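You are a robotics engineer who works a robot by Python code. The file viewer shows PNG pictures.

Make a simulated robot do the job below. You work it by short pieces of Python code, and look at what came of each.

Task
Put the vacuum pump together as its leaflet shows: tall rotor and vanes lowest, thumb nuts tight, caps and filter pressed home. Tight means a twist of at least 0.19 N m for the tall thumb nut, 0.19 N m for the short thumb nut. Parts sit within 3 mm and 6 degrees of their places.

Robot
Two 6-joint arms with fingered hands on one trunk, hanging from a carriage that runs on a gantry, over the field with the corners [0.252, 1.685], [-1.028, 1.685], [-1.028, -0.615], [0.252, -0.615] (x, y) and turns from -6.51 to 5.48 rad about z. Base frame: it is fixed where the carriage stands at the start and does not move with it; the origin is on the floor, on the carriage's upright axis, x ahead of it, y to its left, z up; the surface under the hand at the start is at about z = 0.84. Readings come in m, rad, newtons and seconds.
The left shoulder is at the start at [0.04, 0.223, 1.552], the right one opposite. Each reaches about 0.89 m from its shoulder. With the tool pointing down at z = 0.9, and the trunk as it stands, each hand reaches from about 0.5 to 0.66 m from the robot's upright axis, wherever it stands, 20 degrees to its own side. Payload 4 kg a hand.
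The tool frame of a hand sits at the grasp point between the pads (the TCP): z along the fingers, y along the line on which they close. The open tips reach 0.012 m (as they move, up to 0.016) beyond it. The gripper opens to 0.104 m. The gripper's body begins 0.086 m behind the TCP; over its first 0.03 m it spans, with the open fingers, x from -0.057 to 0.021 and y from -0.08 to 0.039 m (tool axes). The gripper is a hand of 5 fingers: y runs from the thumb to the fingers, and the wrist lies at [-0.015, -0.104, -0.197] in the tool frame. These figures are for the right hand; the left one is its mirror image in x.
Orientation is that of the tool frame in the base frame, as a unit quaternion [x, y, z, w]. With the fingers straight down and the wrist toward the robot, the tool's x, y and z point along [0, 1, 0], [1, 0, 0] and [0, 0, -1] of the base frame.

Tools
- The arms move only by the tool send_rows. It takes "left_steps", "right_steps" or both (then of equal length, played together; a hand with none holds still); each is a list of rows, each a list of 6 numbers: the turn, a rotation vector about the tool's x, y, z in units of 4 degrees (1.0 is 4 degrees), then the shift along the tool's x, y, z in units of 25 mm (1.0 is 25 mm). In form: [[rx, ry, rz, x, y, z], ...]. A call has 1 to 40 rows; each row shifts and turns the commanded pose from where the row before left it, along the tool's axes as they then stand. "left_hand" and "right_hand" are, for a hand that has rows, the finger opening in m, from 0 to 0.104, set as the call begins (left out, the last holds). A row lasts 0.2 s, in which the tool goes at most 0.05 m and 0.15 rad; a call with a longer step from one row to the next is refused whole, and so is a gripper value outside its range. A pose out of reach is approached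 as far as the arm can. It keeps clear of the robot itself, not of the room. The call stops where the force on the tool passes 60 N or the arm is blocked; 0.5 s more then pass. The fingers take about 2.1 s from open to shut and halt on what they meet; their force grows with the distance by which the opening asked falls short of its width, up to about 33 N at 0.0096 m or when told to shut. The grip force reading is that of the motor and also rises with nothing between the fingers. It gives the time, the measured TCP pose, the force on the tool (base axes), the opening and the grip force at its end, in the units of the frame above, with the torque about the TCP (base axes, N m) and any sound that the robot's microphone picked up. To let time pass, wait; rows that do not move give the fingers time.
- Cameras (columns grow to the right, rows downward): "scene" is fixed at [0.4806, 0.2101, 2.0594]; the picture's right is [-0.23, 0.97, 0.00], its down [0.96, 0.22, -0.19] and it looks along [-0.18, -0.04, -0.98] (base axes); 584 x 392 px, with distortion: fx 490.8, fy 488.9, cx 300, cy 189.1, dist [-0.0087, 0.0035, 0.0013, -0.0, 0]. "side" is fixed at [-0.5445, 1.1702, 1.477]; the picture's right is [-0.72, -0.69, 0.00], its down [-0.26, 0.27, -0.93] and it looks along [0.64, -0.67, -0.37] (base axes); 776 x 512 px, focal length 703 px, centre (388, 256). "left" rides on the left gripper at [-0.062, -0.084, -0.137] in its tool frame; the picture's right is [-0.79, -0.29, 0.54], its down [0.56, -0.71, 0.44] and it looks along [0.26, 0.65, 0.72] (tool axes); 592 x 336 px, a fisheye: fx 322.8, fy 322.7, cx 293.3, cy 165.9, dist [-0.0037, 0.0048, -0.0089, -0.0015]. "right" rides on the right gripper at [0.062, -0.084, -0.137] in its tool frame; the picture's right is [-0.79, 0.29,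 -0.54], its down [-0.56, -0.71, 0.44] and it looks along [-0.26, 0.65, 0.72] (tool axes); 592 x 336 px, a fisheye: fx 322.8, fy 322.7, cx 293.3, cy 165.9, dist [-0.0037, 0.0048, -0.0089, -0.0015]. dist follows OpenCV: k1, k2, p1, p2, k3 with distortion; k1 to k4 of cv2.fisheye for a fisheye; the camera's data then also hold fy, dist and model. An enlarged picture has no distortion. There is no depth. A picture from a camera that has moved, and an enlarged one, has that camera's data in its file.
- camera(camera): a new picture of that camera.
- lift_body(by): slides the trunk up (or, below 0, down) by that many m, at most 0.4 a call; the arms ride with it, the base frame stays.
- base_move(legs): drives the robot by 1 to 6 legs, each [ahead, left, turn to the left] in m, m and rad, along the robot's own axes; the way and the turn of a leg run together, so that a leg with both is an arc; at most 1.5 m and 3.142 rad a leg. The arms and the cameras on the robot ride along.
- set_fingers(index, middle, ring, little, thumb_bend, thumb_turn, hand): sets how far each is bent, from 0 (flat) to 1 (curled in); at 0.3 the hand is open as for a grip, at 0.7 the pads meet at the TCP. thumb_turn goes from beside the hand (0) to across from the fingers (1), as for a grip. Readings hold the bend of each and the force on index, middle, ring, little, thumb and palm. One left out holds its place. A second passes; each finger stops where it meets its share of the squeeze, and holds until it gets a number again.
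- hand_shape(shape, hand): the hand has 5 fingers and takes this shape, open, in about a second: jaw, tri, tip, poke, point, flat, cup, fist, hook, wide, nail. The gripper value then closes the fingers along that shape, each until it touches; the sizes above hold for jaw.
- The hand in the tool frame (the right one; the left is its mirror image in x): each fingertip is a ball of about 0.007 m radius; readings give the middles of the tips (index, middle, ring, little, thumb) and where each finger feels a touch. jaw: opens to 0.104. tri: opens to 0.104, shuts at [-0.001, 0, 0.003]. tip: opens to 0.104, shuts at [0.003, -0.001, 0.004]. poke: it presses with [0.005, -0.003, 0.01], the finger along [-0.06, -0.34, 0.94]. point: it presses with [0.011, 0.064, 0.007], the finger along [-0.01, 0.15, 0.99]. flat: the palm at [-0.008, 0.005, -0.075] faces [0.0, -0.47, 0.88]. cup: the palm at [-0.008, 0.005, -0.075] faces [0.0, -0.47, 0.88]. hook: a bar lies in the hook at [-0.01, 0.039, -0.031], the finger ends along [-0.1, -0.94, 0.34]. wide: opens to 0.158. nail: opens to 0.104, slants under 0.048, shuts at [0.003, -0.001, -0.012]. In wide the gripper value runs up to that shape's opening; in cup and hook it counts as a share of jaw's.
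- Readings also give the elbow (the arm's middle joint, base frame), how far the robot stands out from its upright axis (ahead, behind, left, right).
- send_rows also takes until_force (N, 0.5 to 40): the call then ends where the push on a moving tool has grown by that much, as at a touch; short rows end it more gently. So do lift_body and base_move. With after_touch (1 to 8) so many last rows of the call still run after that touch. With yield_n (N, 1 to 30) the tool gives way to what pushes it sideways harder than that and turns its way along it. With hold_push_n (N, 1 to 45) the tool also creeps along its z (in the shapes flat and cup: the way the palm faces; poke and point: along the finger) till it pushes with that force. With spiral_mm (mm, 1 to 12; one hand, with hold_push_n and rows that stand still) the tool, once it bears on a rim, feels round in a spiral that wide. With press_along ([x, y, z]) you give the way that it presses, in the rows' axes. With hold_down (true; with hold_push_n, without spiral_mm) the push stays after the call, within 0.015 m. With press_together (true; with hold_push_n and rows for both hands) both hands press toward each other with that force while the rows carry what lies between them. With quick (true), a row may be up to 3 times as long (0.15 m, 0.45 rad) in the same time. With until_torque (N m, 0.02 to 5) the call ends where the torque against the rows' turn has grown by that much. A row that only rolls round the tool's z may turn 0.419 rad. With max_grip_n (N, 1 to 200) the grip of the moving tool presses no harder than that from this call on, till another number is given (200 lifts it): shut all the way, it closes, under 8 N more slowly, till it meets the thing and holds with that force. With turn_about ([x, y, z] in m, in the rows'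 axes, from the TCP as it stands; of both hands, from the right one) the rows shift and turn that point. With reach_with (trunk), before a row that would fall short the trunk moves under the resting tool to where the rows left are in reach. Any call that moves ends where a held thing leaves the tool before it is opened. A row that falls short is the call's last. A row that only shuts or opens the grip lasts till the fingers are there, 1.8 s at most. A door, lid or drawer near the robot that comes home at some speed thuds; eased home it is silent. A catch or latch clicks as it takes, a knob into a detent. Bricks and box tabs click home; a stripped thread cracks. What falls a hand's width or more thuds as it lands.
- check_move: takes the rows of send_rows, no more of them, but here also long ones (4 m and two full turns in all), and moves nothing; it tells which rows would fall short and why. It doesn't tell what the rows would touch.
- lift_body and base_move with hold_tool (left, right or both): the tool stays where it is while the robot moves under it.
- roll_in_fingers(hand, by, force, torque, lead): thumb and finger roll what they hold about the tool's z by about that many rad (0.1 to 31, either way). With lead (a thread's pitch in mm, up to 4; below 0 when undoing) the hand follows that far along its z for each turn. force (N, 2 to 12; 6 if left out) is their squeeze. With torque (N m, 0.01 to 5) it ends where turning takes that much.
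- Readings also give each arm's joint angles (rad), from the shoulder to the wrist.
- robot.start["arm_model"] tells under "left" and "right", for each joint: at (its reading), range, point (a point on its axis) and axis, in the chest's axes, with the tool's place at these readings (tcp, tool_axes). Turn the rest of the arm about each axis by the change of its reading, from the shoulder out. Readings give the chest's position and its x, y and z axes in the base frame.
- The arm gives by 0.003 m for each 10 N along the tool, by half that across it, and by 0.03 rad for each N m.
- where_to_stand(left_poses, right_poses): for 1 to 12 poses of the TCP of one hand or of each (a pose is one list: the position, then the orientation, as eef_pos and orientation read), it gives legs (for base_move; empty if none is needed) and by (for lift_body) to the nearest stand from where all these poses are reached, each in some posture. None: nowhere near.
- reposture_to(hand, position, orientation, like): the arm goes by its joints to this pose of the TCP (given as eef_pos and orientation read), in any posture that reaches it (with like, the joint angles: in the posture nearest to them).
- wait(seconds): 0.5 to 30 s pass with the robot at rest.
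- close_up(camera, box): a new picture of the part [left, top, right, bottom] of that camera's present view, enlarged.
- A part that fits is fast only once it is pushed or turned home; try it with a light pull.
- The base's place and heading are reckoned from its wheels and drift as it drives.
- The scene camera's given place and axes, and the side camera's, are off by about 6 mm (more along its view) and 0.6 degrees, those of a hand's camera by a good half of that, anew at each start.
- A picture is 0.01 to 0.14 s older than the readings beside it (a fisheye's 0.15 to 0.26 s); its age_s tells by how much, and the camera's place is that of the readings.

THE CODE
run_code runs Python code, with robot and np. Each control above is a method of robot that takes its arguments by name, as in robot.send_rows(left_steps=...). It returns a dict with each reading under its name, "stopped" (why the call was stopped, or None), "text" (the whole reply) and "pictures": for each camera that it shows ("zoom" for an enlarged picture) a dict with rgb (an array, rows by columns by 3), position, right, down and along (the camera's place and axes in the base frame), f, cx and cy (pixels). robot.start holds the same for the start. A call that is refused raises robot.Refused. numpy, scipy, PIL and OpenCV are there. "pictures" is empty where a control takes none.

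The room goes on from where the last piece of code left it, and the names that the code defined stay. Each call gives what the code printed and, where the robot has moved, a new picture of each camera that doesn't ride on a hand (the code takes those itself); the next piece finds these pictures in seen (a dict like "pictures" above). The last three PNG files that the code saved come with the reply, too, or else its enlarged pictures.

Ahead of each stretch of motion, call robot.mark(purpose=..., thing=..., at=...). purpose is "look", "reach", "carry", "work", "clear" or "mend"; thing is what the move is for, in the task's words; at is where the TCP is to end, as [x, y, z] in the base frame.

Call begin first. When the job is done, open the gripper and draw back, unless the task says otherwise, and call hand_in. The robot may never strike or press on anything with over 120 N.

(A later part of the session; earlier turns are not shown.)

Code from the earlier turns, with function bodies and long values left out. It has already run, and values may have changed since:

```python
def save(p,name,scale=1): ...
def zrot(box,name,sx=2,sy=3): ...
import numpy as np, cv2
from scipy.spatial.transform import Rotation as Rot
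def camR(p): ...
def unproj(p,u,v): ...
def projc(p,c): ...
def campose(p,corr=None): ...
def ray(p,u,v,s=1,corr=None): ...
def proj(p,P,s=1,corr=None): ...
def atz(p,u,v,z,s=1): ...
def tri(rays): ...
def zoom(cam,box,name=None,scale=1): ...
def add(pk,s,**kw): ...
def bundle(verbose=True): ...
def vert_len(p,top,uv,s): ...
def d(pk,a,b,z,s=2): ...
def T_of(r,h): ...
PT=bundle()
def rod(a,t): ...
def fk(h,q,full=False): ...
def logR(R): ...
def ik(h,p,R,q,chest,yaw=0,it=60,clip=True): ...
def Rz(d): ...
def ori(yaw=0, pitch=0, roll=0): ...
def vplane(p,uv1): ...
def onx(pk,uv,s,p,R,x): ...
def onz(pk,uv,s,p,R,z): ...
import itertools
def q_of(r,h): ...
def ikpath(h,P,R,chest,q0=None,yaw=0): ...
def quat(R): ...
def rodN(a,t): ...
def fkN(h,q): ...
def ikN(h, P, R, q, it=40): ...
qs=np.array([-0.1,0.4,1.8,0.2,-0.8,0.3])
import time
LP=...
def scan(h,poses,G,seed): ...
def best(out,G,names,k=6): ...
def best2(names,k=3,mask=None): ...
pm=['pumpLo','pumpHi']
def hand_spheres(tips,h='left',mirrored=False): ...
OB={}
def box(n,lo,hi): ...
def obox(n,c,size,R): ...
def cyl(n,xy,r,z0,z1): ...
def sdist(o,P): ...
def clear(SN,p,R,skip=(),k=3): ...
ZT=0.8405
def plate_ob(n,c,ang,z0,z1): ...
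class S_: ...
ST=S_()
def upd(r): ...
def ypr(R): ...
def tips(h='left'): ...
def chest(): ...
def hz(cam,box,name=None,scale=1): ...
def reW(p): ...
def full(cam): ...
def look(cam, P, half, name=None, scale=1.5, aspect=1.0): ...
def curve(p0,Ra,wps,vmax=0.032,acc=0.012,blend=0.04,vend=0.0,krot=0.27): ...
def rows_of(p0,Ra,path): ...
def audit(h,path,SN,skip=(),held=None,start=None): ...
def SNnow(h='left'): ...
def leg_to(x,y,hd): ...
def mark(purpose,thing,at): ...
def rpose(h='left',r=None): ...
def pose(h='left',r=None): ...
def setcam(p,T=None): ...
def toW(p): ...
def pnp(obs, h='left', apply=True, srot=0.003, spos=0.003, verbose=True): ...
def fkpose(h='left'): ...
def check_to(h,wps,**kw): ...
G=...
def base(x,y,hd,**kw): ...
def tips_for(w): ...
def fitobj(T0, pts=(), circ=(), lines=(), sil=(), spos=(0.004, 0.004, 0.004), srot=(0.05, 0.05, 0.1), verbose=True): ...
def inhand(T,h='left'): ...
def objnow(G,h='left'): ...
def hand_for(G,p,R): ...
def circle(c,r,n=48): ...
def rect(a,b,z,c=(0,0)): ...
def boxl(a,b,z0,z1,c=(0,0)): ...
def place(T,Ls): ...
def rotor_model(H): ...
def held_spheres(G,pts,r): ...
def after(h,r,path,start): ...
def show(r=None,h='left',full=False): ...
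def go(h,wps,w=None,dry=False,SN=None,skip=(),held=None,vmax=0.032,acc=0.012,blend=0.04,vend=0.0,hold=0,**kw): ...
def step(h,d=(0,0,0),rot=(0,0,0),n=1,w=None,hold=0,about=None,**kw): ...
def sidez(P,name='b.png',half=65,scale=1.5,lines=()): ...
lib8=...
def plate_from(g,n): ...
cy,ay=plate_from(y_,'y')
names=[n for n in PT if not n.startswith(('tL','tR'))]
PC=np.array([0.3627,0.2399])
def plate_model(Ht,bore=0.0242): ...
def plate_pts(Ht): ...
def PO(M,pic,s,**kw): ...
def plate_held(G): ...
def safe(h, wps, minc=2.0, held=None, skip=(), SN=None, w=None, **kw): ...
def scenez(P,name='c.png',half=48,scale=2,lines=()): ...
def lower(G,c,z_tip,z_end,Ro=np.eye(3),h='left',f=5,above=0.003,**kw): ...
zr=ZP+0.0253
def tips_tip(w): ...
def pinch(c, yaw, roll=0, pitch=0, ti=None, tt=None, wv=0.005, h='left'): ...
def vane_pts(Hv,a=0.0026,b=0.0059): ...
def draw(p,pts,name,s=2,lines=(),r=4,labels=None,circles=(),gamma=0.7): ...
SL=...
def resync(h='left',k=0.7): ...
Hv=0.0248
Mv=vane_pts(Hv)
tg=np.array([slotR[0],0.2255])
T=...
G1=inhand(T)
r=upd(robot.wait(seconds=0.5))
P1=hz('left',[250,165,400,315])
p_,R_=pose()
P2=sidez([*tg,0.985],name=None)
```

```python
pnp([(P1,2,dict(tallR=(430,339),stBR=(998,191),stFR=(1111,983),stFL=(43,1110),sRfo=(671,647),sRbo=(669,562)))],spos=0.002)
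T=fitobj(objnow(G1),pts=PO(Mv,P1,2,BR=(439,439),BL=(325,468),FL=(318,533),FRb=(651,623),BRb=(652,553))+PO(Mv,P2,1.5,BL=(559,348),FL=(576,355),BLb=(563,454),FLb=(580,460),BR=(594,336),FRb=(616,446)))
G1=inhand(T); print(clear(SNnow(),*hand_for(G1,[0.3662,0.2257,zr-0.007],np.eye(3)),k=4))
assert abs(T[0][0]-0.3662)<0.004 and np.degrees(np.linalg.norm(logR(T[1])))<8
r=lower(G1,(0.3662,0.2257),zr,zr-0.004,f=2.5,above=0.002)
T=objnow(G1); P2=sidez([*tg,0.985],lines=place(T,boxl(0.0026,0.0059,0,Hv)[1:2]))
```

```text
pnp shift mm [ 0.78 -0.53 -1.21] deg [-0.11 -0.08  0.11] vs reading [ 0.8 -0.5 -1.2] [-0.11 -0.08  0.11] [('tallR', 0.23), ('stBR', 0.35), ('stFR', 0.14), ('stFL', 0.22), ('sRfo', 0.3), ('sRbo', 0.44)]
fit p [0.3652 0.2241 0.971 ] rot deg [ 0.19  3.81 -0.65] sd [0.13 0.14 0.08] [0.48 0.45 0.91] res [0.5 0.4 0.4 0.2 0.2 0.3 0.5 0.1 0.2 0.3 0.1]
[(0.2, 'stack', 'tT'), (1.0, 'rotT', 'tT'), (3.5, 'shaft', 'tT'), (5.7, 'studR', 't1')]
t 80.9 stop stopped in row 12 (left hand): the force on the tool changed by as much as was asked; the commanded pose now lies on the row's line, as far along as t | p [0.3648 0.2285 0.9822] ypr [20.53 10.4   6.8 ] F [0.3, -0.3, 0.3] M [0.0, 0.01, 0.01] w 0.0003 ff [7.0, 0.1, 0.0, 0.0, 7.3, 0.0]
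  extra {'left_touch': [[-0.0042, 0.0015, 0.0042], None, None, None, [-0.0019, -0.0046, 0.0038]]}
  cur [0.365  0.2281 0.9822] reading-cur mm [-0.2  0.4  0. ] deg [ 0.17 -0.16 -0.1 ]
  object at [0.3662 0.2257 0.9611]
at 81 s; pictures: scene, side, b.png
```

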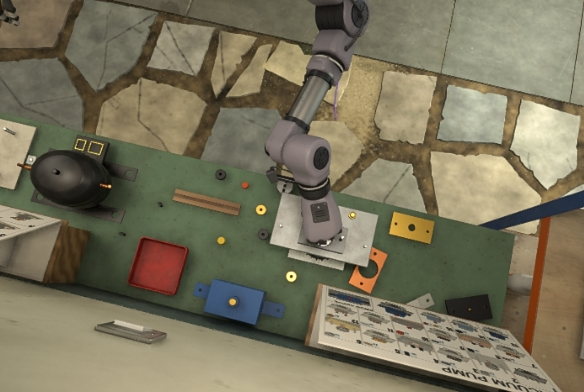

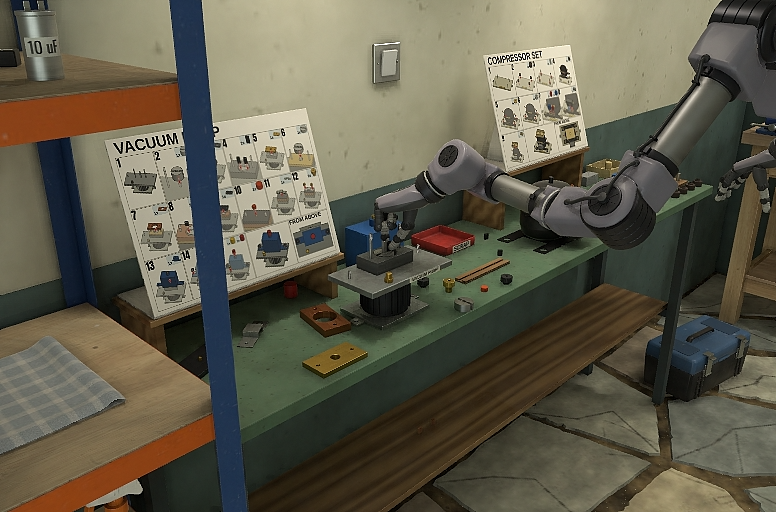

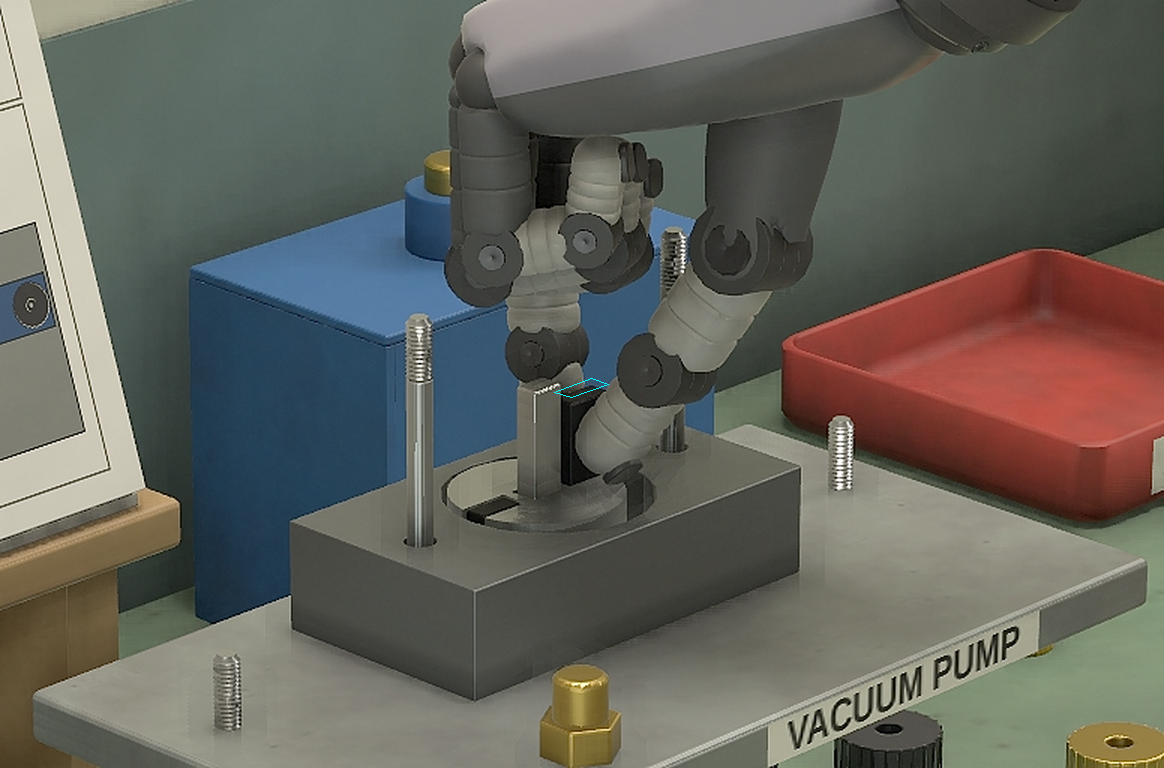

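```python
mark('clear','tall vane',[0.33,0.24,1.055])
r=step('left',d=(0,0,0.001),w=0.013,hold=1)
p_,R_=pose(); wps=[(p_+[0,0.0,0.065],R_),([0.325,0.26,1.055],ori(0))]
safe('left',wps,minc=0,blend=0.025,hold=1)
P2=sidez([*PC,0.975])
LP.update({'oDrag':([0.404,0.383,0.857],ori(0)),'oDragHi':([0.404,0.39,0.93],ori(0)),'oEnd':([0.33,0.485,0.857],ori(20)),'oGrip':([0.33,0.47,0.852],ori(78)),'oGripHi':([0.33,0.47,0.95],ori(70)),'rotS':([0.252,0.121,0.852],ori(80)),'rotShi':([0.252,0.121,0.96],ori(75))})
sub={k:LP[k] for k in pm+['brass','brasshi','rotS','rotShi','oDrag','oDragHi','oEnd','oGrip','oGripHi']}
G=np.array(list(itertools.product(np.arange(-0.36,-0.11,0.03),np.arange(-0.27,0.13,0.03),[-30,-24,-18,-12,-6,0],[1.36,1.40,1.44])))
out=scan('left',sub,G,qs)
best2(list(sub),k=4); best2(list(sub),k=2,mask=G[:,3]==1.40); best2(pm+['brass','brasshi','rotS','rotShi'],k=3,mask=G[:,3]==1.40)
```

```text
t 81.8 stop  | p [0.3645 0.2301 0.9836] ypr [20.53 10.4   6.8 ] F [0.2, 0.5, -0.5] M [0.01, -0.03, -0.01] w 0.0024 ff [0.0, 0.0, 0.0, 0.0, 0.1, 0.1]
  cur [0.365  0.2281 0.9832] reading-cur mm [-0.5  2.   0.4] deg [ 0.17 -0.16 -0.1 ]
rows 9 ik err 0.0492 margin 0.65 dq 0.24 |q6| 0.54 clear [(4.4, 'shaft', 'iT', 0), (7.1, 'stack', 'tT', 0), (7.6, 'studR', 't1', 0), (38.6, 'studL', 'iT', 6)] arm (142.4, 'studR', 'arm')
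Traceback (most recent call last):
  File "code65", line 4, in <module>
    safe('left',wps,minc=0,blend=0.025,hold=1)
    ~~~~^^^^^^^^^^^^^^^^^^^^^^^^^^^^^^^^^^^^^^
RuntimeError: not moved: (4.4, 'shaft', 'iT', 0) left hand would fall short: row 8 (row 8: the arm can't take that pose from this posture; short by 0.008 m and 0.052 rad; another posture of the arm reaches the last pose; with reach_with the robot looks for a place from which the rows are in reach)
at 82 s; pictures: scene, side
```

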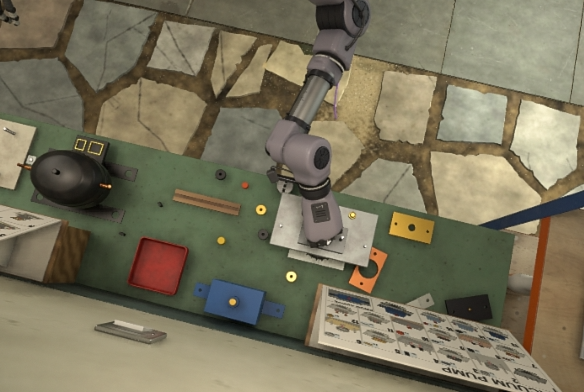

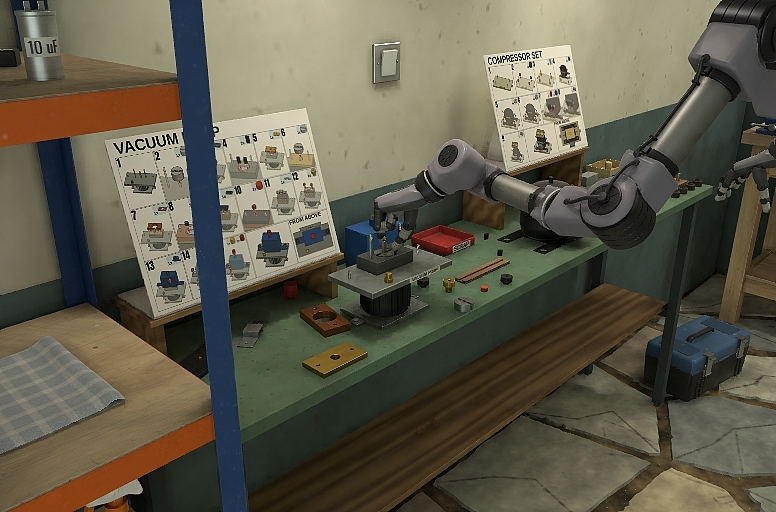

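```python
P2=sidez([*PC,0.975]); print(tips())
LP.update({'oDrag':([0.404,0.383,0.857],ori(0)),'oDragHi':([0.404,0.39,0.93],ori(0)),'oEnd':([0.33,0.485,0.857],ori(20)),'oGrip':([0.33,0.47,0.852],ori(78)),'oGripHi':([0.33,0.47,0.95],ori(70)),'rotS':([0.252,0.121,0.852],ori(80)),'rotShi':([0.252,0.121,0.96],ori(75))})
sub={k:LP[k] for k in pm+['brass','brasshi','rotS','rotShi','oDrag','oDragHi','oEnd','oGrip','oGripHi']}
G=np.array(list(itertools.product(np.arange(-0.36,-0.11,0.03),np.arange(-0.27,0.13,0.03),[-30,-24,-18,-12,-6,0],[1.36,1.40,1.44])))
out=scan('left',sub,G,qs)
best2(list(sub),k=4); best2(list(sub),k=2,mask=G[:,3]==1.40); best2(pm+['brass','brasshi','rotS','rotShi'],k=3,mask=G[:,3]==1.40)
```

```text
[[-0.006   0.0084  0.0055]
 [ 0.0099 -0.0017 -0.0586]
 [ 0.0269 -0.0038 -0.0659]
 [ 0.043  -0.0072 -0.0711]
 [ 0.0014 -0.0114  0.0027]]
['pumpLo', 'pumpHi', 'brass', 'brasshi', 'rotS', 'rotShi', 'oDrag', 'oDragHi', 'oEnd', 'oGrip', 'oGripHi']
   [-0.12 -0.21 -6.    1.44] 0.15 {'pumpLo': 0.64, 'pumpHi': 0.15, 'brass': 0.24, 'brasshi': 0.21, 'rotS': 0.15, 'rotShi': 0.15, 'oDrag': 0.23, 'oDragHi': 0.39, 'oEnd': 0.15, 'oGrip': 0.33, 'oGripHi': 0.51}
   [-0.15 -0.24  0.    1.36] 0.13 {'pumpLo': 0.66, 'pumpHi': 0.42, 'brass': 0.29, 'brasshi': 0.3, 'rotS': 0.13, 'rotShi': 0.13, 'oDrag': 0.19, 'oDragHi': 0.37, 'oEnd': 0.14, 'oGrip': 0.3, 'oGripHi': 0.5}
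   [ -0.3   -0.03 -24.     1.44] 0.13 {'pumpLo': 0.64, 'pumpHi': 0.55, 'brass': 0.29, 'brasshi': 0.18, 'rotS': 0.14, 'rotShi': 0.13, 'oDrag': 0.21, 'oDragHi': 0.42, 'oEnd': 0.31, 'oGrip': 0.26, 'oGripHi': 0.52}
   [-0.12 -0.24  0.    1.36] 0.13 {'pumpLo': 0.56, 'pumpHi': 0.26, 'brass': 0.32, 'brasshi': 0.19, 'rotS': 0.13, 'rotShi': 0.13, 'oDrag': 0.34, 'oDragHi': 0.43, 'oEnd': 0.27, 'oGrip': 0.43, 'oGripHi': 0.5}
['pumpLo', 'pumpHi', 'brass', 'brasshi', 'rotS', 'rotShi', 'oDrag', 'oDragHi', 'oEnd', 'oGrip', 'oGripHi']
   [ -0.24  -0.15 -12.     1.4 ] 0.11 {'pumpLo': 0.74, 'pumpHi': 0.48, 'brass': 0.3, 'brasshi': 0.25, 'rotS': 0.15, 'rotShi': 0.14, 'oDrag': 0.11, 'oDragHi': 0.37, 'oEnd': 0.21, 'oGrip': 0.21, 'oGripHi': 0.49}
   [ -0.33   0.   -24.     1.4 ] 0.1 {'pumpLo': 0.6, 'pumpHi': 0.6, 'brass': 0.37, 'brasshi': 0.11, 'rotS': 0.11, 'rotShi': 0.1, 'oDrag': 0.31, 'oDragHi': 0.46, 'oEnd': 0.41, 'oGrip': 0.34, 'oGripHi': 0.52}
['pumpLo', 'pumpHi', 'brass', 'brasshi', 'rotS', 'rotShi']
   [ -0.24  -0.18 -12.     1.4 ] 0.22 {'pumpLo': 0.71, 'pumpHi': 0.43, 'brass': 0.23, 'brasshi': 0.27, 'rotS': 0.22, 'rotShi': 0.23, 'oDragHi': 0.27, 'oGripHi': 0.43}
   [ -0.3   -0.12 -18.     1.4 ] 0.2 {'pumpLo': 0.76, 'pumpHi': 0.51, 'brass': 0.27, 'brasshi': 0.24, 'rotS': 0.22, 'rotShi': 0.2, 'oDragHi': 0.26, 'oGripHi': 0.42}
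   [ -0.36  -0.06 -24.     1.4 ] 0.19 {'pumpLo': 0.73, 'pumpHi': 0.57, 'brass': 0.28, 'brasshi': 0.25, 'rotS': 0.24, 'rotShi': 0.19, 'oDragHi': 0.16, 'oGripHi': 0.37}
at 82 s; pictures: b.png
```

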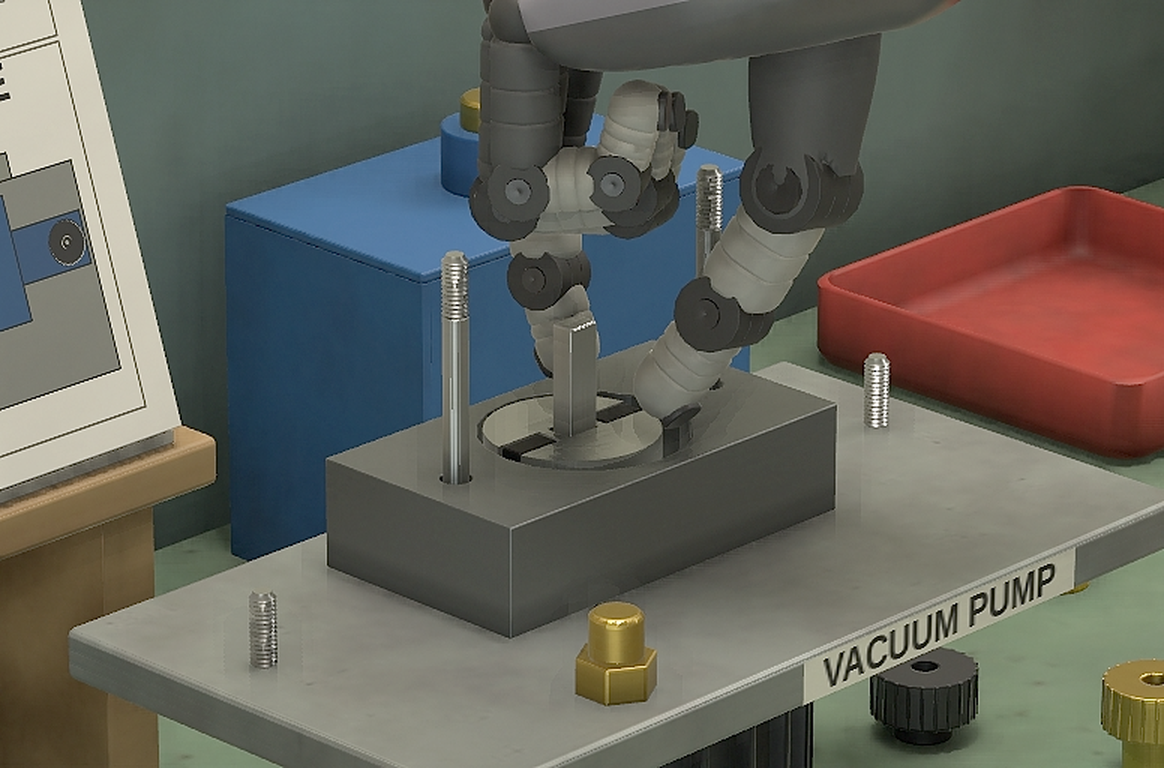

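```python
p_,R_=pose()
safe('left',[(p_+[0,0.0,0.072],R_)],minc=0,max_grip_n=200)
mark('reach','brass plate',[cy[0],cy[1],0.852])
base(-0.235,-0.15,-12)
r=upd(robot.hand_shape(shape='jaw',hand='left')); show(r)
Rg=ori(ay); pg=np.array([cy[0],cy[1],0.852])-Rg@np.array([0.002,0,0])
wps=[([0.30,0.41,1.0],ori(5)),(pg+[0,0,0.07],Rg),(pg+[0,0,0.024],Rg)]
safe('left',wps,w=0.072,SN=hand_spheres(tips_for(0.09)),blend=[0.06,0.035],hold=2)
P1=hz('left',[200,90,450,336]); draw(P1,[PT[n] for n in names],'a.png',1.5,r=3)
```

```text
rows 5 ik err 0.0000 margin 0.76 dq 0.06 |q6| 1.02 clear [(4.4, 'shaft', 'iT', 0), (7.1, 'stack', 'tT', 0), (7.6, 'studR', 't1', 0), (43.6, 'studL', 'tT', 2)] arm (142.6, 'studR', 'arm')
t 83.5 stop  | p [0.3642 0.2278 1.0558] ypr [20.54 10.31  6.73] F [-0.5, -0.3, -0.6] M [0.02, 0.01, 0.01] w 0.014 ff [0.0, 0.0, 0.1, 0.0, 0.1, 0.0]
  cur [0.365  0.2281 1.0552] reading-cur mm [-0.8 -0.3  0.6] deg [ 0.08 -0.09 -0.1 ]
t 84.9 stop  | p [0.3719 0.3186 1.0559] ypr [20.37 10.39  6.82] F [-0.4, -0.2, 0.0] M [0.01, -0.02, 0.0] w 0.014 ff [0.1, 0.0, 0.0, 0.0, 0.0, 0.1]
  chest (array([-0.2347, -0.152 ,  1.4049]), np.float64(-0.20871168691357028))
t 85.8 stop  | p [0.372  0.3186 1.0556] ypr [20.27 10.38  6.82] F [0.2, -0.2, -0.2] M [0.02, 0.0, -0.01] w 0.0946 ff [0.1, 0.0, 0.0, 0.0, 0.1, 0.0]
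rows 12 ik err 0.0005 margin 0.45 dq 0.46 |q6| 0.34 clear [(24.0, 'table', 'mT', 11), (24.5, 'brass', 'mT', 11), (39.9, 'orange', 'iT', 11), (42.5, 'studL', 'tT', 0)] arm (155.5, 'plate', 'arm')
t 88.2 stop  | p [0.315  0.3902 1.0092] ypr [8.57 2.15 1.55] F [-0.2, 0.0, 0.4] M [0.04, -0.01, -0.01] w 0.0727 ff [0.0, 0.0, 0.1, 0.1, 0.0, 0.1]
  extra {'left hand out of reach, approached as far as the arm can': "row 6 (row 6: the arm can't take that pose from this posture; short by 0.016 m and 0.035 rad)"}
  cur [0.2794 0.4504 0.876 ] reading-cur mm [ 35.6 -60.2 133.2] deg [ 1.7  -2.03  8.87]
at 88 s; pictures: scene, side, a.png
```

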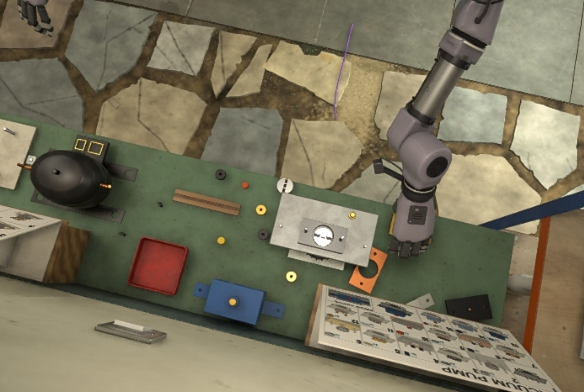

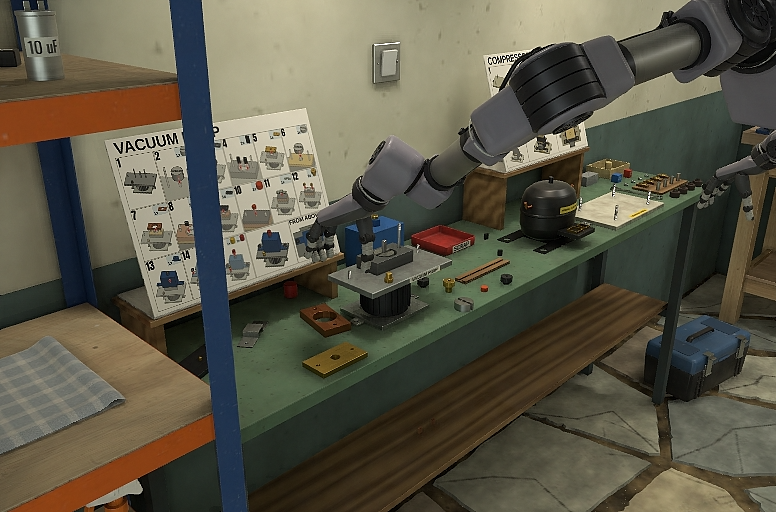

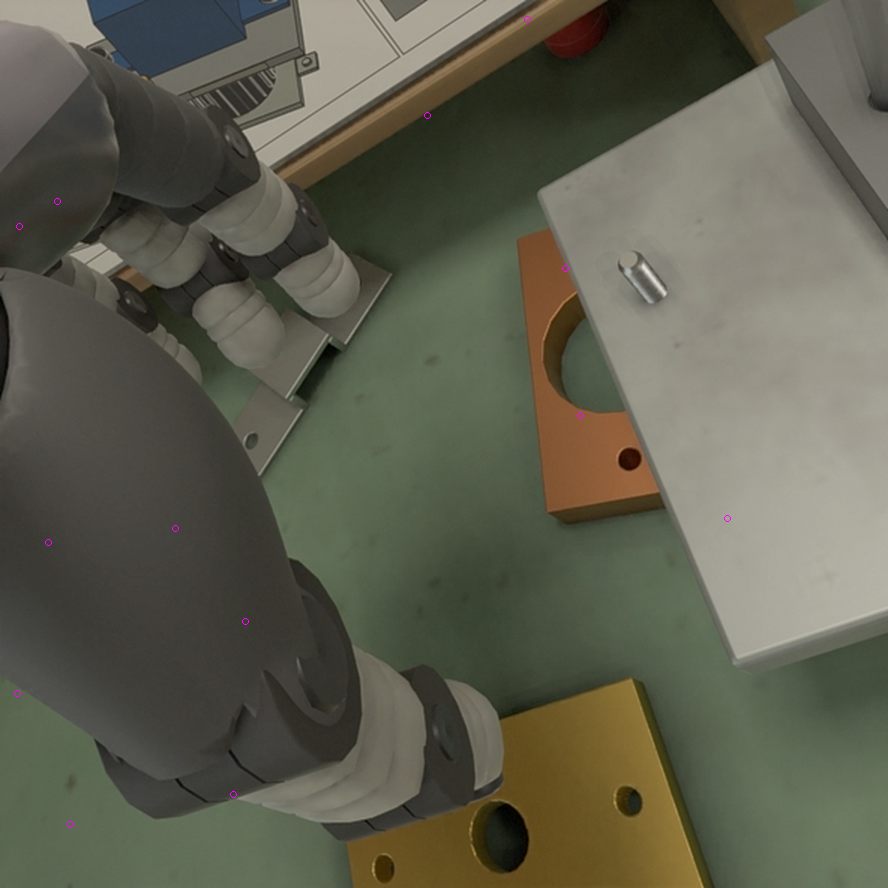

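```python
lib8=lib8.replace("    if r['stopped'] is None: ST.cur[h]=end\n","    if any('out of reach' in k for k in r): ST.cur[h]=rpose(h); r['stopped']=r['stopped'] or 'out of reach'\n    elif r['stopped'] is None: ST.cur[h]=end\n")
open('lib8.py','w').write(lib8); exec(lib8)
ST.cur.pop('left'); show(full=True)
def qpath(wps,h='left',**kw):
    p0,Ra=pose(h); path=curve(p0,Ra,[(np.array(p,float),R) for p,R in wps],**kw); c,yaw=chest(); q=q_of(ST.last,h)
    for p,R in path:
        q,e,m,pt=ik(h,p,R,q,c,yaw); qq,ee,mm,sv,_=ikN(h,(rod([0,0,1],-yaw)@(p-c))[None],(rod([0,0,1],-yaw)@R)[None],q,it=1); print(np.round(q,2),round(e,4),np.round(sv,3))
wps=[([0.305,0.405,0.95],ori(6)),(pg+[0,0,0.055],Rg),(pg+[0,0,0.024],Rg)]
qpath(wps,blend=0.03); go('left',wps,dry='check',blend=0.03)
```

```text
t 88.2 stop  | p [0.315  0.3902 1.0092] ypr [8.57 2.15 1.55] F [-0.2, 0.0, 0.4] M [0.04, -0.01, -0.01] w 0.0727 ff [0.0, 0.0, 0.1, 0.1, 0.0, 0.1]
  tips [[-0.0093, 0.0433, 0.0035], [0.0106, 0.0425, 0.0045], [0.0297, 0.0437, 0.0001], [0.0512, 0.0432, -0.0127], [-0.0001, -0.0439, 0.0034]] bend [0.42, 0.43, 0.42, 0.43, 0.42, 0.99] q [-0.627, 1.44, 0.0, 1.649, 0.63, -0.445, 1.051] chest [-0.2347, -0.1518, 1.4032]
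  extra {'left hand out of reach, approached as far as the arm can': "row 6 (row 6: the arm can't take that pose from this posture; short by 0.016 m and 0.035 rad)"}
[-0.52  1.34  1.64  0.7  -0.52  0.87] 0.0 [0.018]
[-0.42  1.24  1.6   0.77 -0.58  0.68] 0.0 [0.036]
[-0.34  1.14  1.53  0.84 -0.6   0.48] 0.0 [0.051]
[-0.3   1.09  1.44  0.95 -0.58  0.28] 0.0 [0.055]
[-0.27  1.08  1.35  1.1  -0.55  0.06] 0.0 [0.053]
[-0.21  1.03  1.24  1.21 -0.56 -0.15] 0.0 [0.052]
[-0.15  0.98  1.17  1.24 -0.57 -0.26] 0.0 [0.052]
[-0.13  0.96  1.14  1.24 -0.58 -0.29] 0.0 [0.052]
rows 8 ik err 0.0000 margin 0.63 dq 0.22 |q6| 0.52 clear [(18.1, 'brass', 'mT', 7), (23.6, 'table', 'mT', 7), (41.5, 'plate', 'iT', 2), (45.9, 'orange', 'i2', 7)] arm (155.5, 'plate', 'arm')
every row is in reach
at 88 s; pictures: scene, side
```

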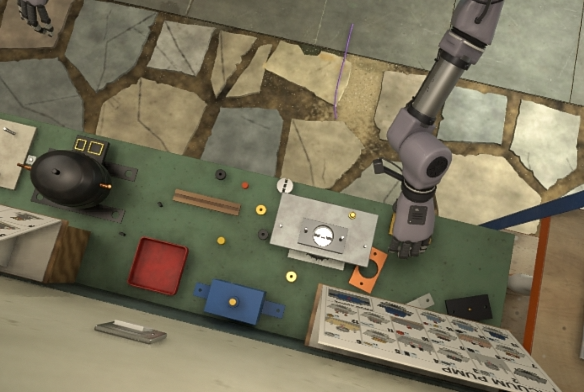

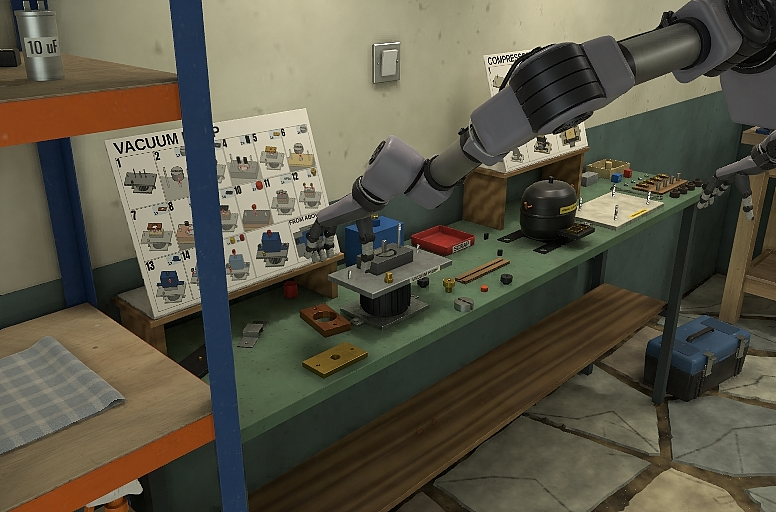

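```python
lib10=r'''
def svmin(h,q):
    pp,RR,ax,pt=fk(h,q,True); J=np.vstack([np.cross(ax,pp-pt).T,0.3*ax.T]); return np.linalg.svd(J,compute_uv=False)[-1]
def audit(h,path,SN,skip=(),held=None,start=None,stand=None,q=None,quiet=False):
    c,yaw=stand or chest(); q=q_of(ST.last,h) if q is None else q; mm=9;em=0;dq=0;w=[];sv=[]; p0,Ra=start or pose(h); armc=[]
    for i,(p,R) in enumerate(path):
        q2,e,m,pt=ik(h,p,R,q,c,yaw); dq=max(dq,np.abs(q2-q).max()); q=q2; mm=min(mm,m.min()); em=max(em,e); sv.append(svmin(h,q))
        A=np.array([[*(pt[2]*(1-u)+pt[4]*u),0.07-0.02*u] for u in np.linspace(0,1,6)]+[[*pt[3],0.06]])
        armc+=clear((A,['arm']*7),np.zeros(3),np.eye(3),k=1)
        for t in (0.33,0.66,1):
            pp=p0+(p-p0)*t; RR=Rot.from_rotvec(logR(R@Ra.T)*t).as_matrix()@Ra
            w+=[x+(i,) for x in clear(SN,pp,RR,skip,k=4)]
            if held is not None: w+=[x+(i,) for x in clear((held,['held']*len(held)),pp,RR,skip)]
        p0,Ra=p,R
    seen_=set();o=[]
    for x in sorted(w):
        if x[1] not in seen_: seen_.add(x[1]); o.append(x)
    ST.aud=dict(err=em,margin=mm,dq=dq,sv=min(sv),q=q,arm=min(armc)[0])
    if not quiet: print('rows',len(path),'ik err %.4f margin %.2f dq %.2f sv %.3f@%d'%(em,mm,dq,min(sv),int(np.argmin(sv))),'clear',o[:4],'arm',min(armc))
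    return o
def safe(h,wps,minc=2.0,held=None,skip=(),SN=None,w=None,minsv=0.025,**kw):
    p0,Ra=pose(h); ck={k:kw[k] for k in('vmax','acc','blend','vend') if k in kw}
    path=curve(p0,Ra,[(np.array(p,float),R) for p,R in wps],**ck)
    o=audit(h,path,SN or (hand_spheres(tips_for(w),h) if w is not None else SNnow(h)),skip,held)
    t=robot.check_move(**{h+'_steps':rows_of(p0,Ra,path)[:40]})['text'].split('\n')[0]
    if o[0][0]<minc or not t.startswith('every row') or ST.aud['sv']<minsv or ST.aud['arm']<10:
        raise RuntimeError('not moved: %s %s'%(o[0],t))
    r=go(h,wps,w=w,**kw)
    if r['stopped'] and 'until_force' not in kw: raise RuntimeError('stopped: '+r['stopped'])
    return r
'''
open('lib10.py','w').write(lib10); exec(lib10)
safe('left',wps,minsv=0.01,blend=0.03,hold=2)
P1=hz('left',[200,90,450,336]); draw(P1,[PT[n] for n in names],'a.png',1.5,r=3)
```

```text
rows 8 ik err 0.0000 margin 0.63 dq 0.22 sv 0.018@0 clear [(18.1, 'brass', 'mT', 7), (23.6, 'table', 'mT', 7), (41.5, 'plate', 'iT', 2), (45.9, 'orange', 'i2', 7)] arm (155.5, 'plate', 'arm')
t 90.5 stop  | p [0.2798 0.4502 0.8765] ypr [-0.65 -0.41  0.08] F [0.4, -0.1, 0.4] M [0.0, -0.01, -0.02] w 0.0727 ff [0.0, 0.0, 0.0, 0.0, 0.0, 0.0]
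  extra {'left_mean force': [-0.08, 0.11, 0.06]}
  cur [0.2794 0.4504 0.876 ] reading-cur mm [ 0.4 -0.2  0.5] deg [ 0.08  0.41 -0.38]
at 91 s; pictures: scene, side, a.png
```

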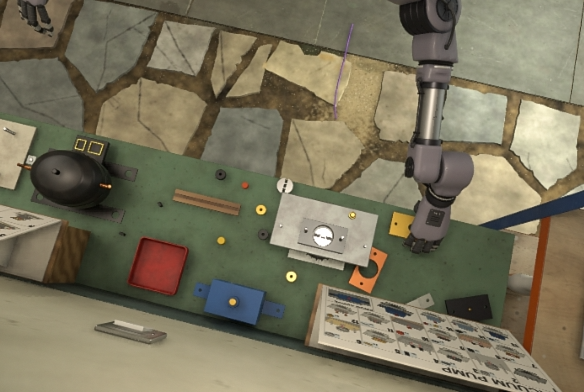

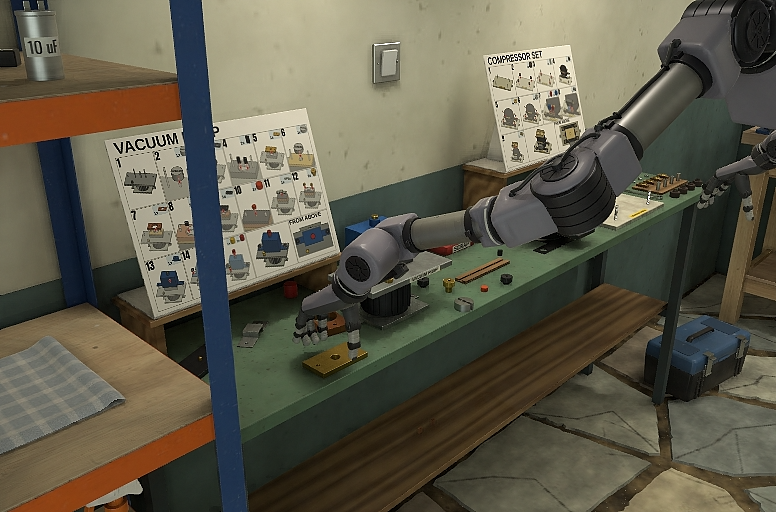

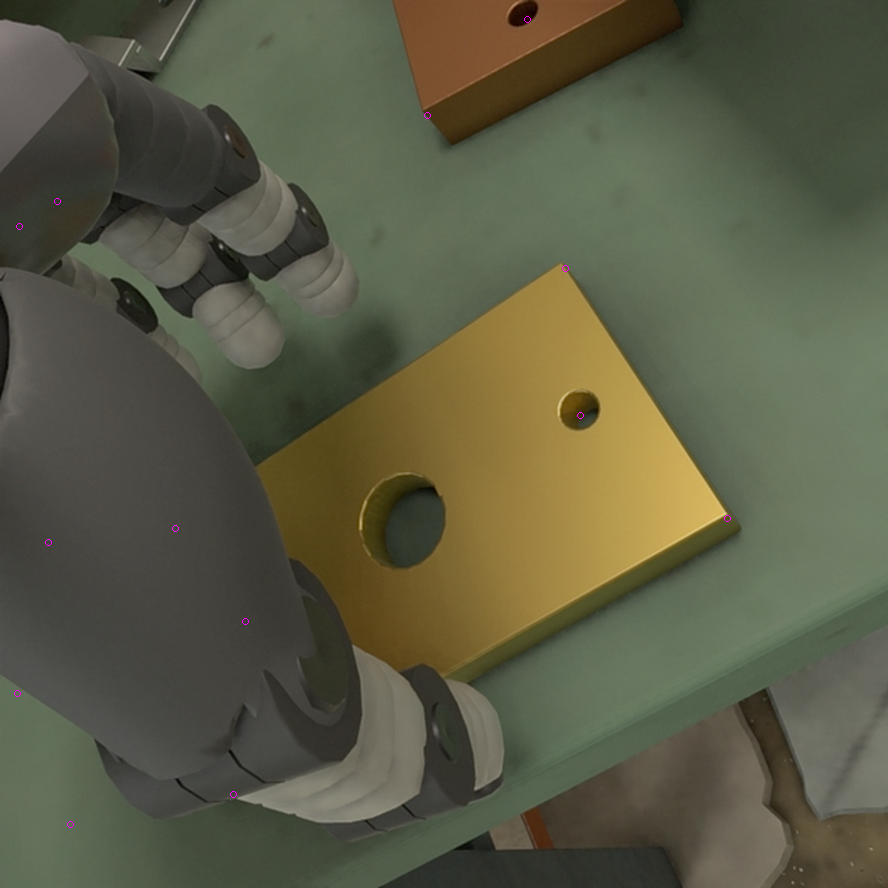

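```python
PT['yC']=np.r_[cy[:2],0.85]
pnp([(P1,1.5,dict(yBR=(562,263),yFR=(727,513),yhR=(578,410),yC=(402,520),oNL=(423,110),ohN=(522,12)))],spos=0.002,srot=0.005)
r=go('left',[(pg+[0,0,0.008],Rg),(pg+[0,0,-0.003],Rg)],w=0.068,vmax=0.005,acc=0.003,vend=0.001,blend=0.004,until_force=2.5)
r=step('left',w=0.042,hold=2); print(tips())
P1=hz('left',[225,130,425,330]); draw(P1,[],'a.png',1.5); P2=sidez(np.r_[cy[:2],0.86],scale=1.2)
```

```text
pnp shift mm [-0.04  0.31 -1.65] deg [ 0.15  0.19 -0.23] vs reading [-0.4  0.5 -2.2] [ 0.07 -0.22  0.15] [('yBR', 0.12), ('yFR', 0.18), ('yhR', 0.11), ('yC', 0.19), ('oNL', 0.12), ('ohN', 0.27)]
t 92.5 stop stopped in row 7 (left hand): the force on the tool changed by as much as was asked; the commanded pose now lies on the row's line, as far along as th | p [0.2789 0.4494 0.8545] ypr [-0.65 -0.16 -0.  ] F [-0.4, 0.3, 2.4] M [0.04, -0.08, 0.02] w 0.0679 ff [0.1, 1.8, 0.0, 0.0, 0.0, 0.0]
  extra {'left_touch': [None, [0.0096, 0.0396, 0.0123], None, None, None]}
  cur [0.2794 0.4504 0.8545] reading-cur mm [-0.5 -1.   0. ] deg [ 0.    0.16 -0.38]
t 94.2 stop  | p [0.2787 0.4493 0.8542] ypr [-0.65 -0.32 -0.  ] F [0.3, 0.4, 0.8] M [0.01, -0.06, -0.02] w 0.0466 ff [10.3, 6.9, 2.6, 0.0, 18.4, 0.1]
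  extra {'left_mean force': [-0.26, -0.29, 1.43], 'left_touch': [[-0.0085, 0.0285, 0.004], [0.01, 0.0296, 0.0039], [0.0287, 0.0282, 0.0013], None, [0.0004, -0.0289, 0.0031]]}
  cur [0.2794 0.4504 0.8545] reading-cur mm [-0.7 -1.1 -0.3] deg [ 0.    0.32 -0.38]
[[-0.0086  0.0331  0.0039]
 [ 0.0098  0.033   0.0045]
 [ 0.0292  0.0334 -0.0002]
 [ 0.0487  0.027  -0.0115]
 [-0.0002 -0.0343  0.0034]]
at 94 s; pictures: scene, side, a.png, b.png
```

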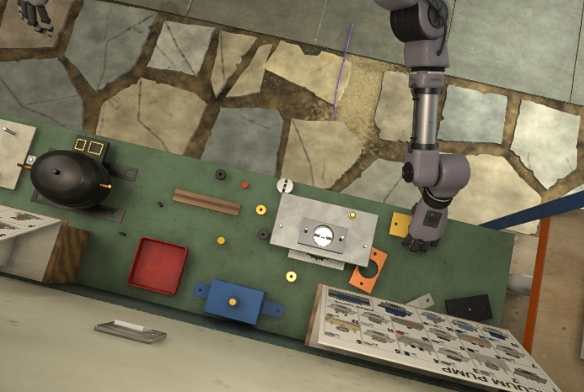

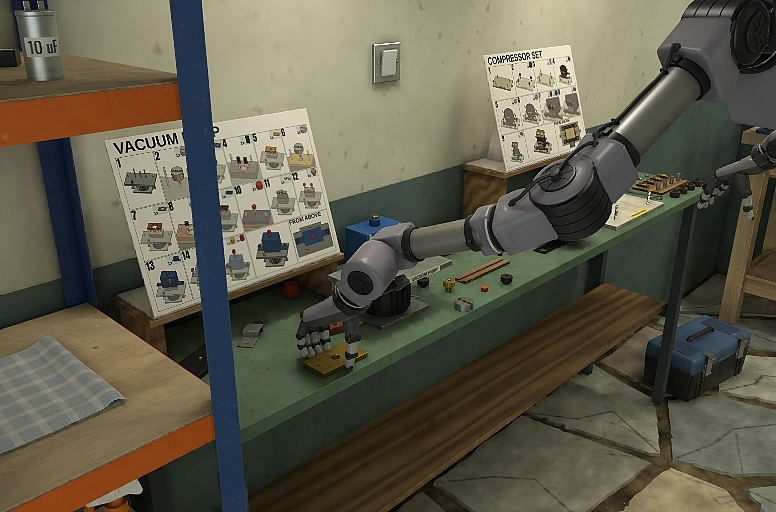

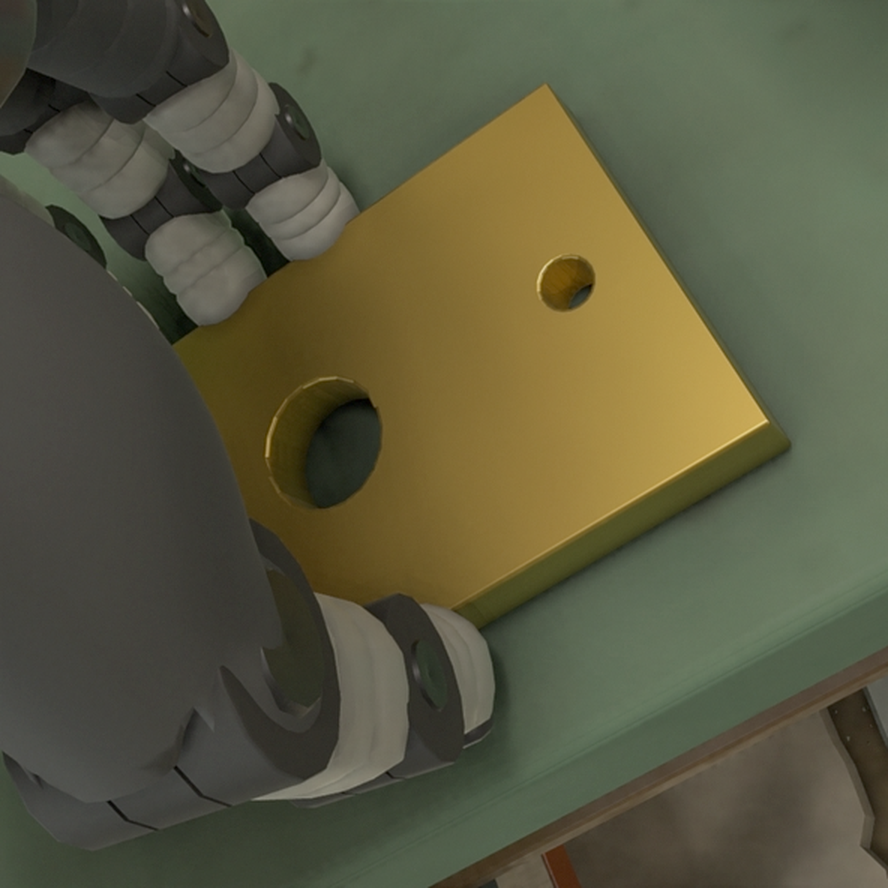

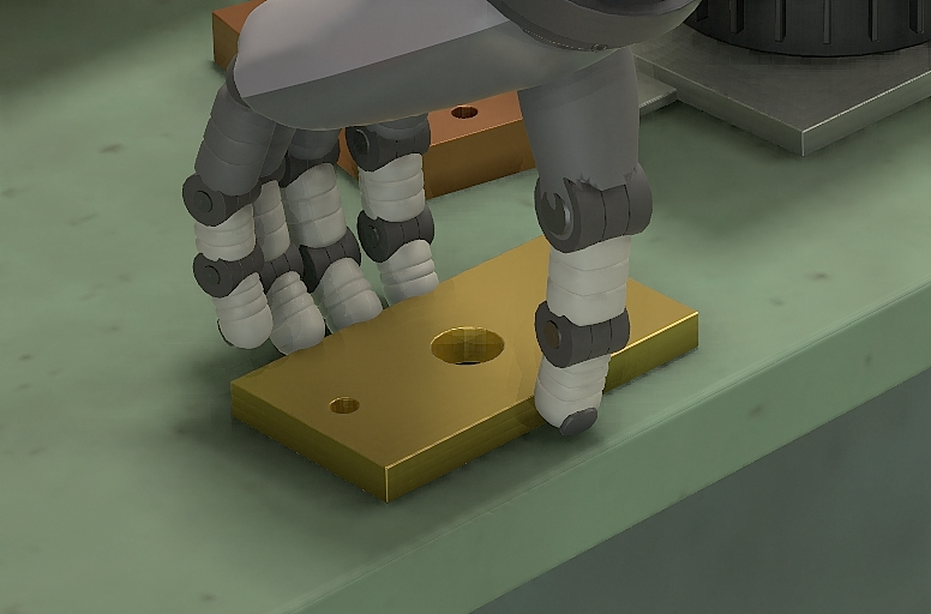

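```python
ST.tw[2]=0.0007; ST.cur['left']=(np.array([0.2794,0.4504,0.8527]),pose()[1])
Hy=0.0097; My=plate_pts(Hy)
T=fitobj((np.r_[cy[:2],ZT],Rz(ay)),pts=PO(My,P2,1.2,BL=(231,383),FL=(387,467),FR=(698,312),FLb=(387,502),hL=(344,404),C=(467,345)),spos=(0.001,0.001,0.0005),srot=(0.005,0.005,0.05))
G1=inhand(T); OB.pop('brass')
pp,Rp=hand_for(G1,[*PC,1.018+0.007],np.eye(3)); p_,R_=pose()
for mid,mid2,yw in [([0.32,0.44,0.96],[0.37,0.36,1.042],0),([0.33,0.44,0.96],[0.385,0.36,1.042],15),([0.33,0.43,0.96],[0.385,0.355,1.04],25)]:
    wps=[(p_+[0.002,0,0.03],R_),(mid,Rz(yw)@Rp),(mid2,Rz(yw)@Rp),(pp+[0,0.0,0.006],Rp),(pp,Rp)]
    go('left',wps,dry=True,held=plate_held(G1),skip=['table'],blend=[0.025,0.05,0.04,0.005],vmax=0.026,acc=0.008)
```

```text
fit p [0.2796 0.4524 0.8406] rot deg [0.23 0.09 0.19] sd [0.5  0.44 0.38] [0.16 0.22 0.19] res [0.4 0.2 0.3 0.1 0.4 0.2]
rows 17 ik err 0.0000 margin 0.69 dq 0.08 sv 0.050@0 clear [(7.0, 'studL', 'held', 16), (7.0, 'studR', 'held', 16), (29.7, 'plate', 'held', 6), (29.9, 'sstudL', 'held', 7)] arm (144.0, 'plate', 'arm')
rows 19 ik err 0.0000 margin 0.69 dq 0.17 sv 0.050@0 clear [(7.0, 'studL', 'held', 18), (7.0, 'studR', 'held', 18), (26.5, 'plate', 'held', 7), (31.2, 'sstudL', 'held', 8)] arm (143.9, 'plate', 'arm')
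rows 21 ik err 0.0000 margin 0.69 dq 0.20 sv 0.050@0 clear [(7.0, 'studL', 'held', 20), (7.0, 'studR', 'held', 20), (18.6, 'plate', 'held', 8), (25.1, 'sstudL', 'held', 9)] arm (144.0, 'plate', 'arm')
at 94 s; pictures: none, as the robot has not moved
```

```python
wps=[(p_+[0.002,0,0.03],R_),([0.32,0.44,0.96],Rp),([0.37,0.36,1.042],Rp),(pp+[0,0.0,0.006],Rp),(pp,Rp)]
mark('carry','brass plate',pp+[0,0,-0.059])
safe('left',wps,held=plate_held(G1),skip=['table'],blend=[0.025,0.05,0.04,0.005],vmax=0.026,acc=0.008,hold=1); print(tips())
P2=sidez([*PC,1.01]); P3=scenez([*PC,1.03])
```

```text
rows 17 ik err 0.0000 margin 0.69 dq 0.08 sv 0.050@0 clear [(7.0, 'studL', 'held', 16), (7.0, 'studR', 'held', 16), (29.7, 'plate', 'held', 6), (29.9, 'sstudL', 'held', 7)] arm (144.0, 'plate', 'arm')
t 98.9 stop  | p [0.3615 0.2387 1.0369] ypr [-0.49 -0.4  -0.24] F [0.6, 0.4, -5.5] M [-0.01, -0.01, 0.02] w 0.0478 ff [11.1, 6.5, 1.3, 0.0, 18.6, 0.0]
  extra {'left_touch': [[-0.0084, 0.0289, 0.003], [0.0102, 0.029, 0.0045], [0.03, 0.0277, 0.0075], None, [-0.0005, -0.0294, 0.0028]]}
  cur [0.3625 0.2379 1.0371] reading-cur mm [-1.   0.8 -0.2] deg [-0.01  0.49 -0.02]
[[-0.0086  0.0331  0.0039]
 [ 0.0098  0.033   0.0045]
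 [ 0.0279  0.0296 -0.0004]
 [ 0.0487  0.027  -0.0115]
 [-0.0006 -0.0334  0.0035]]
at 99 s; pictures: scene, side, b.png, c.png
```

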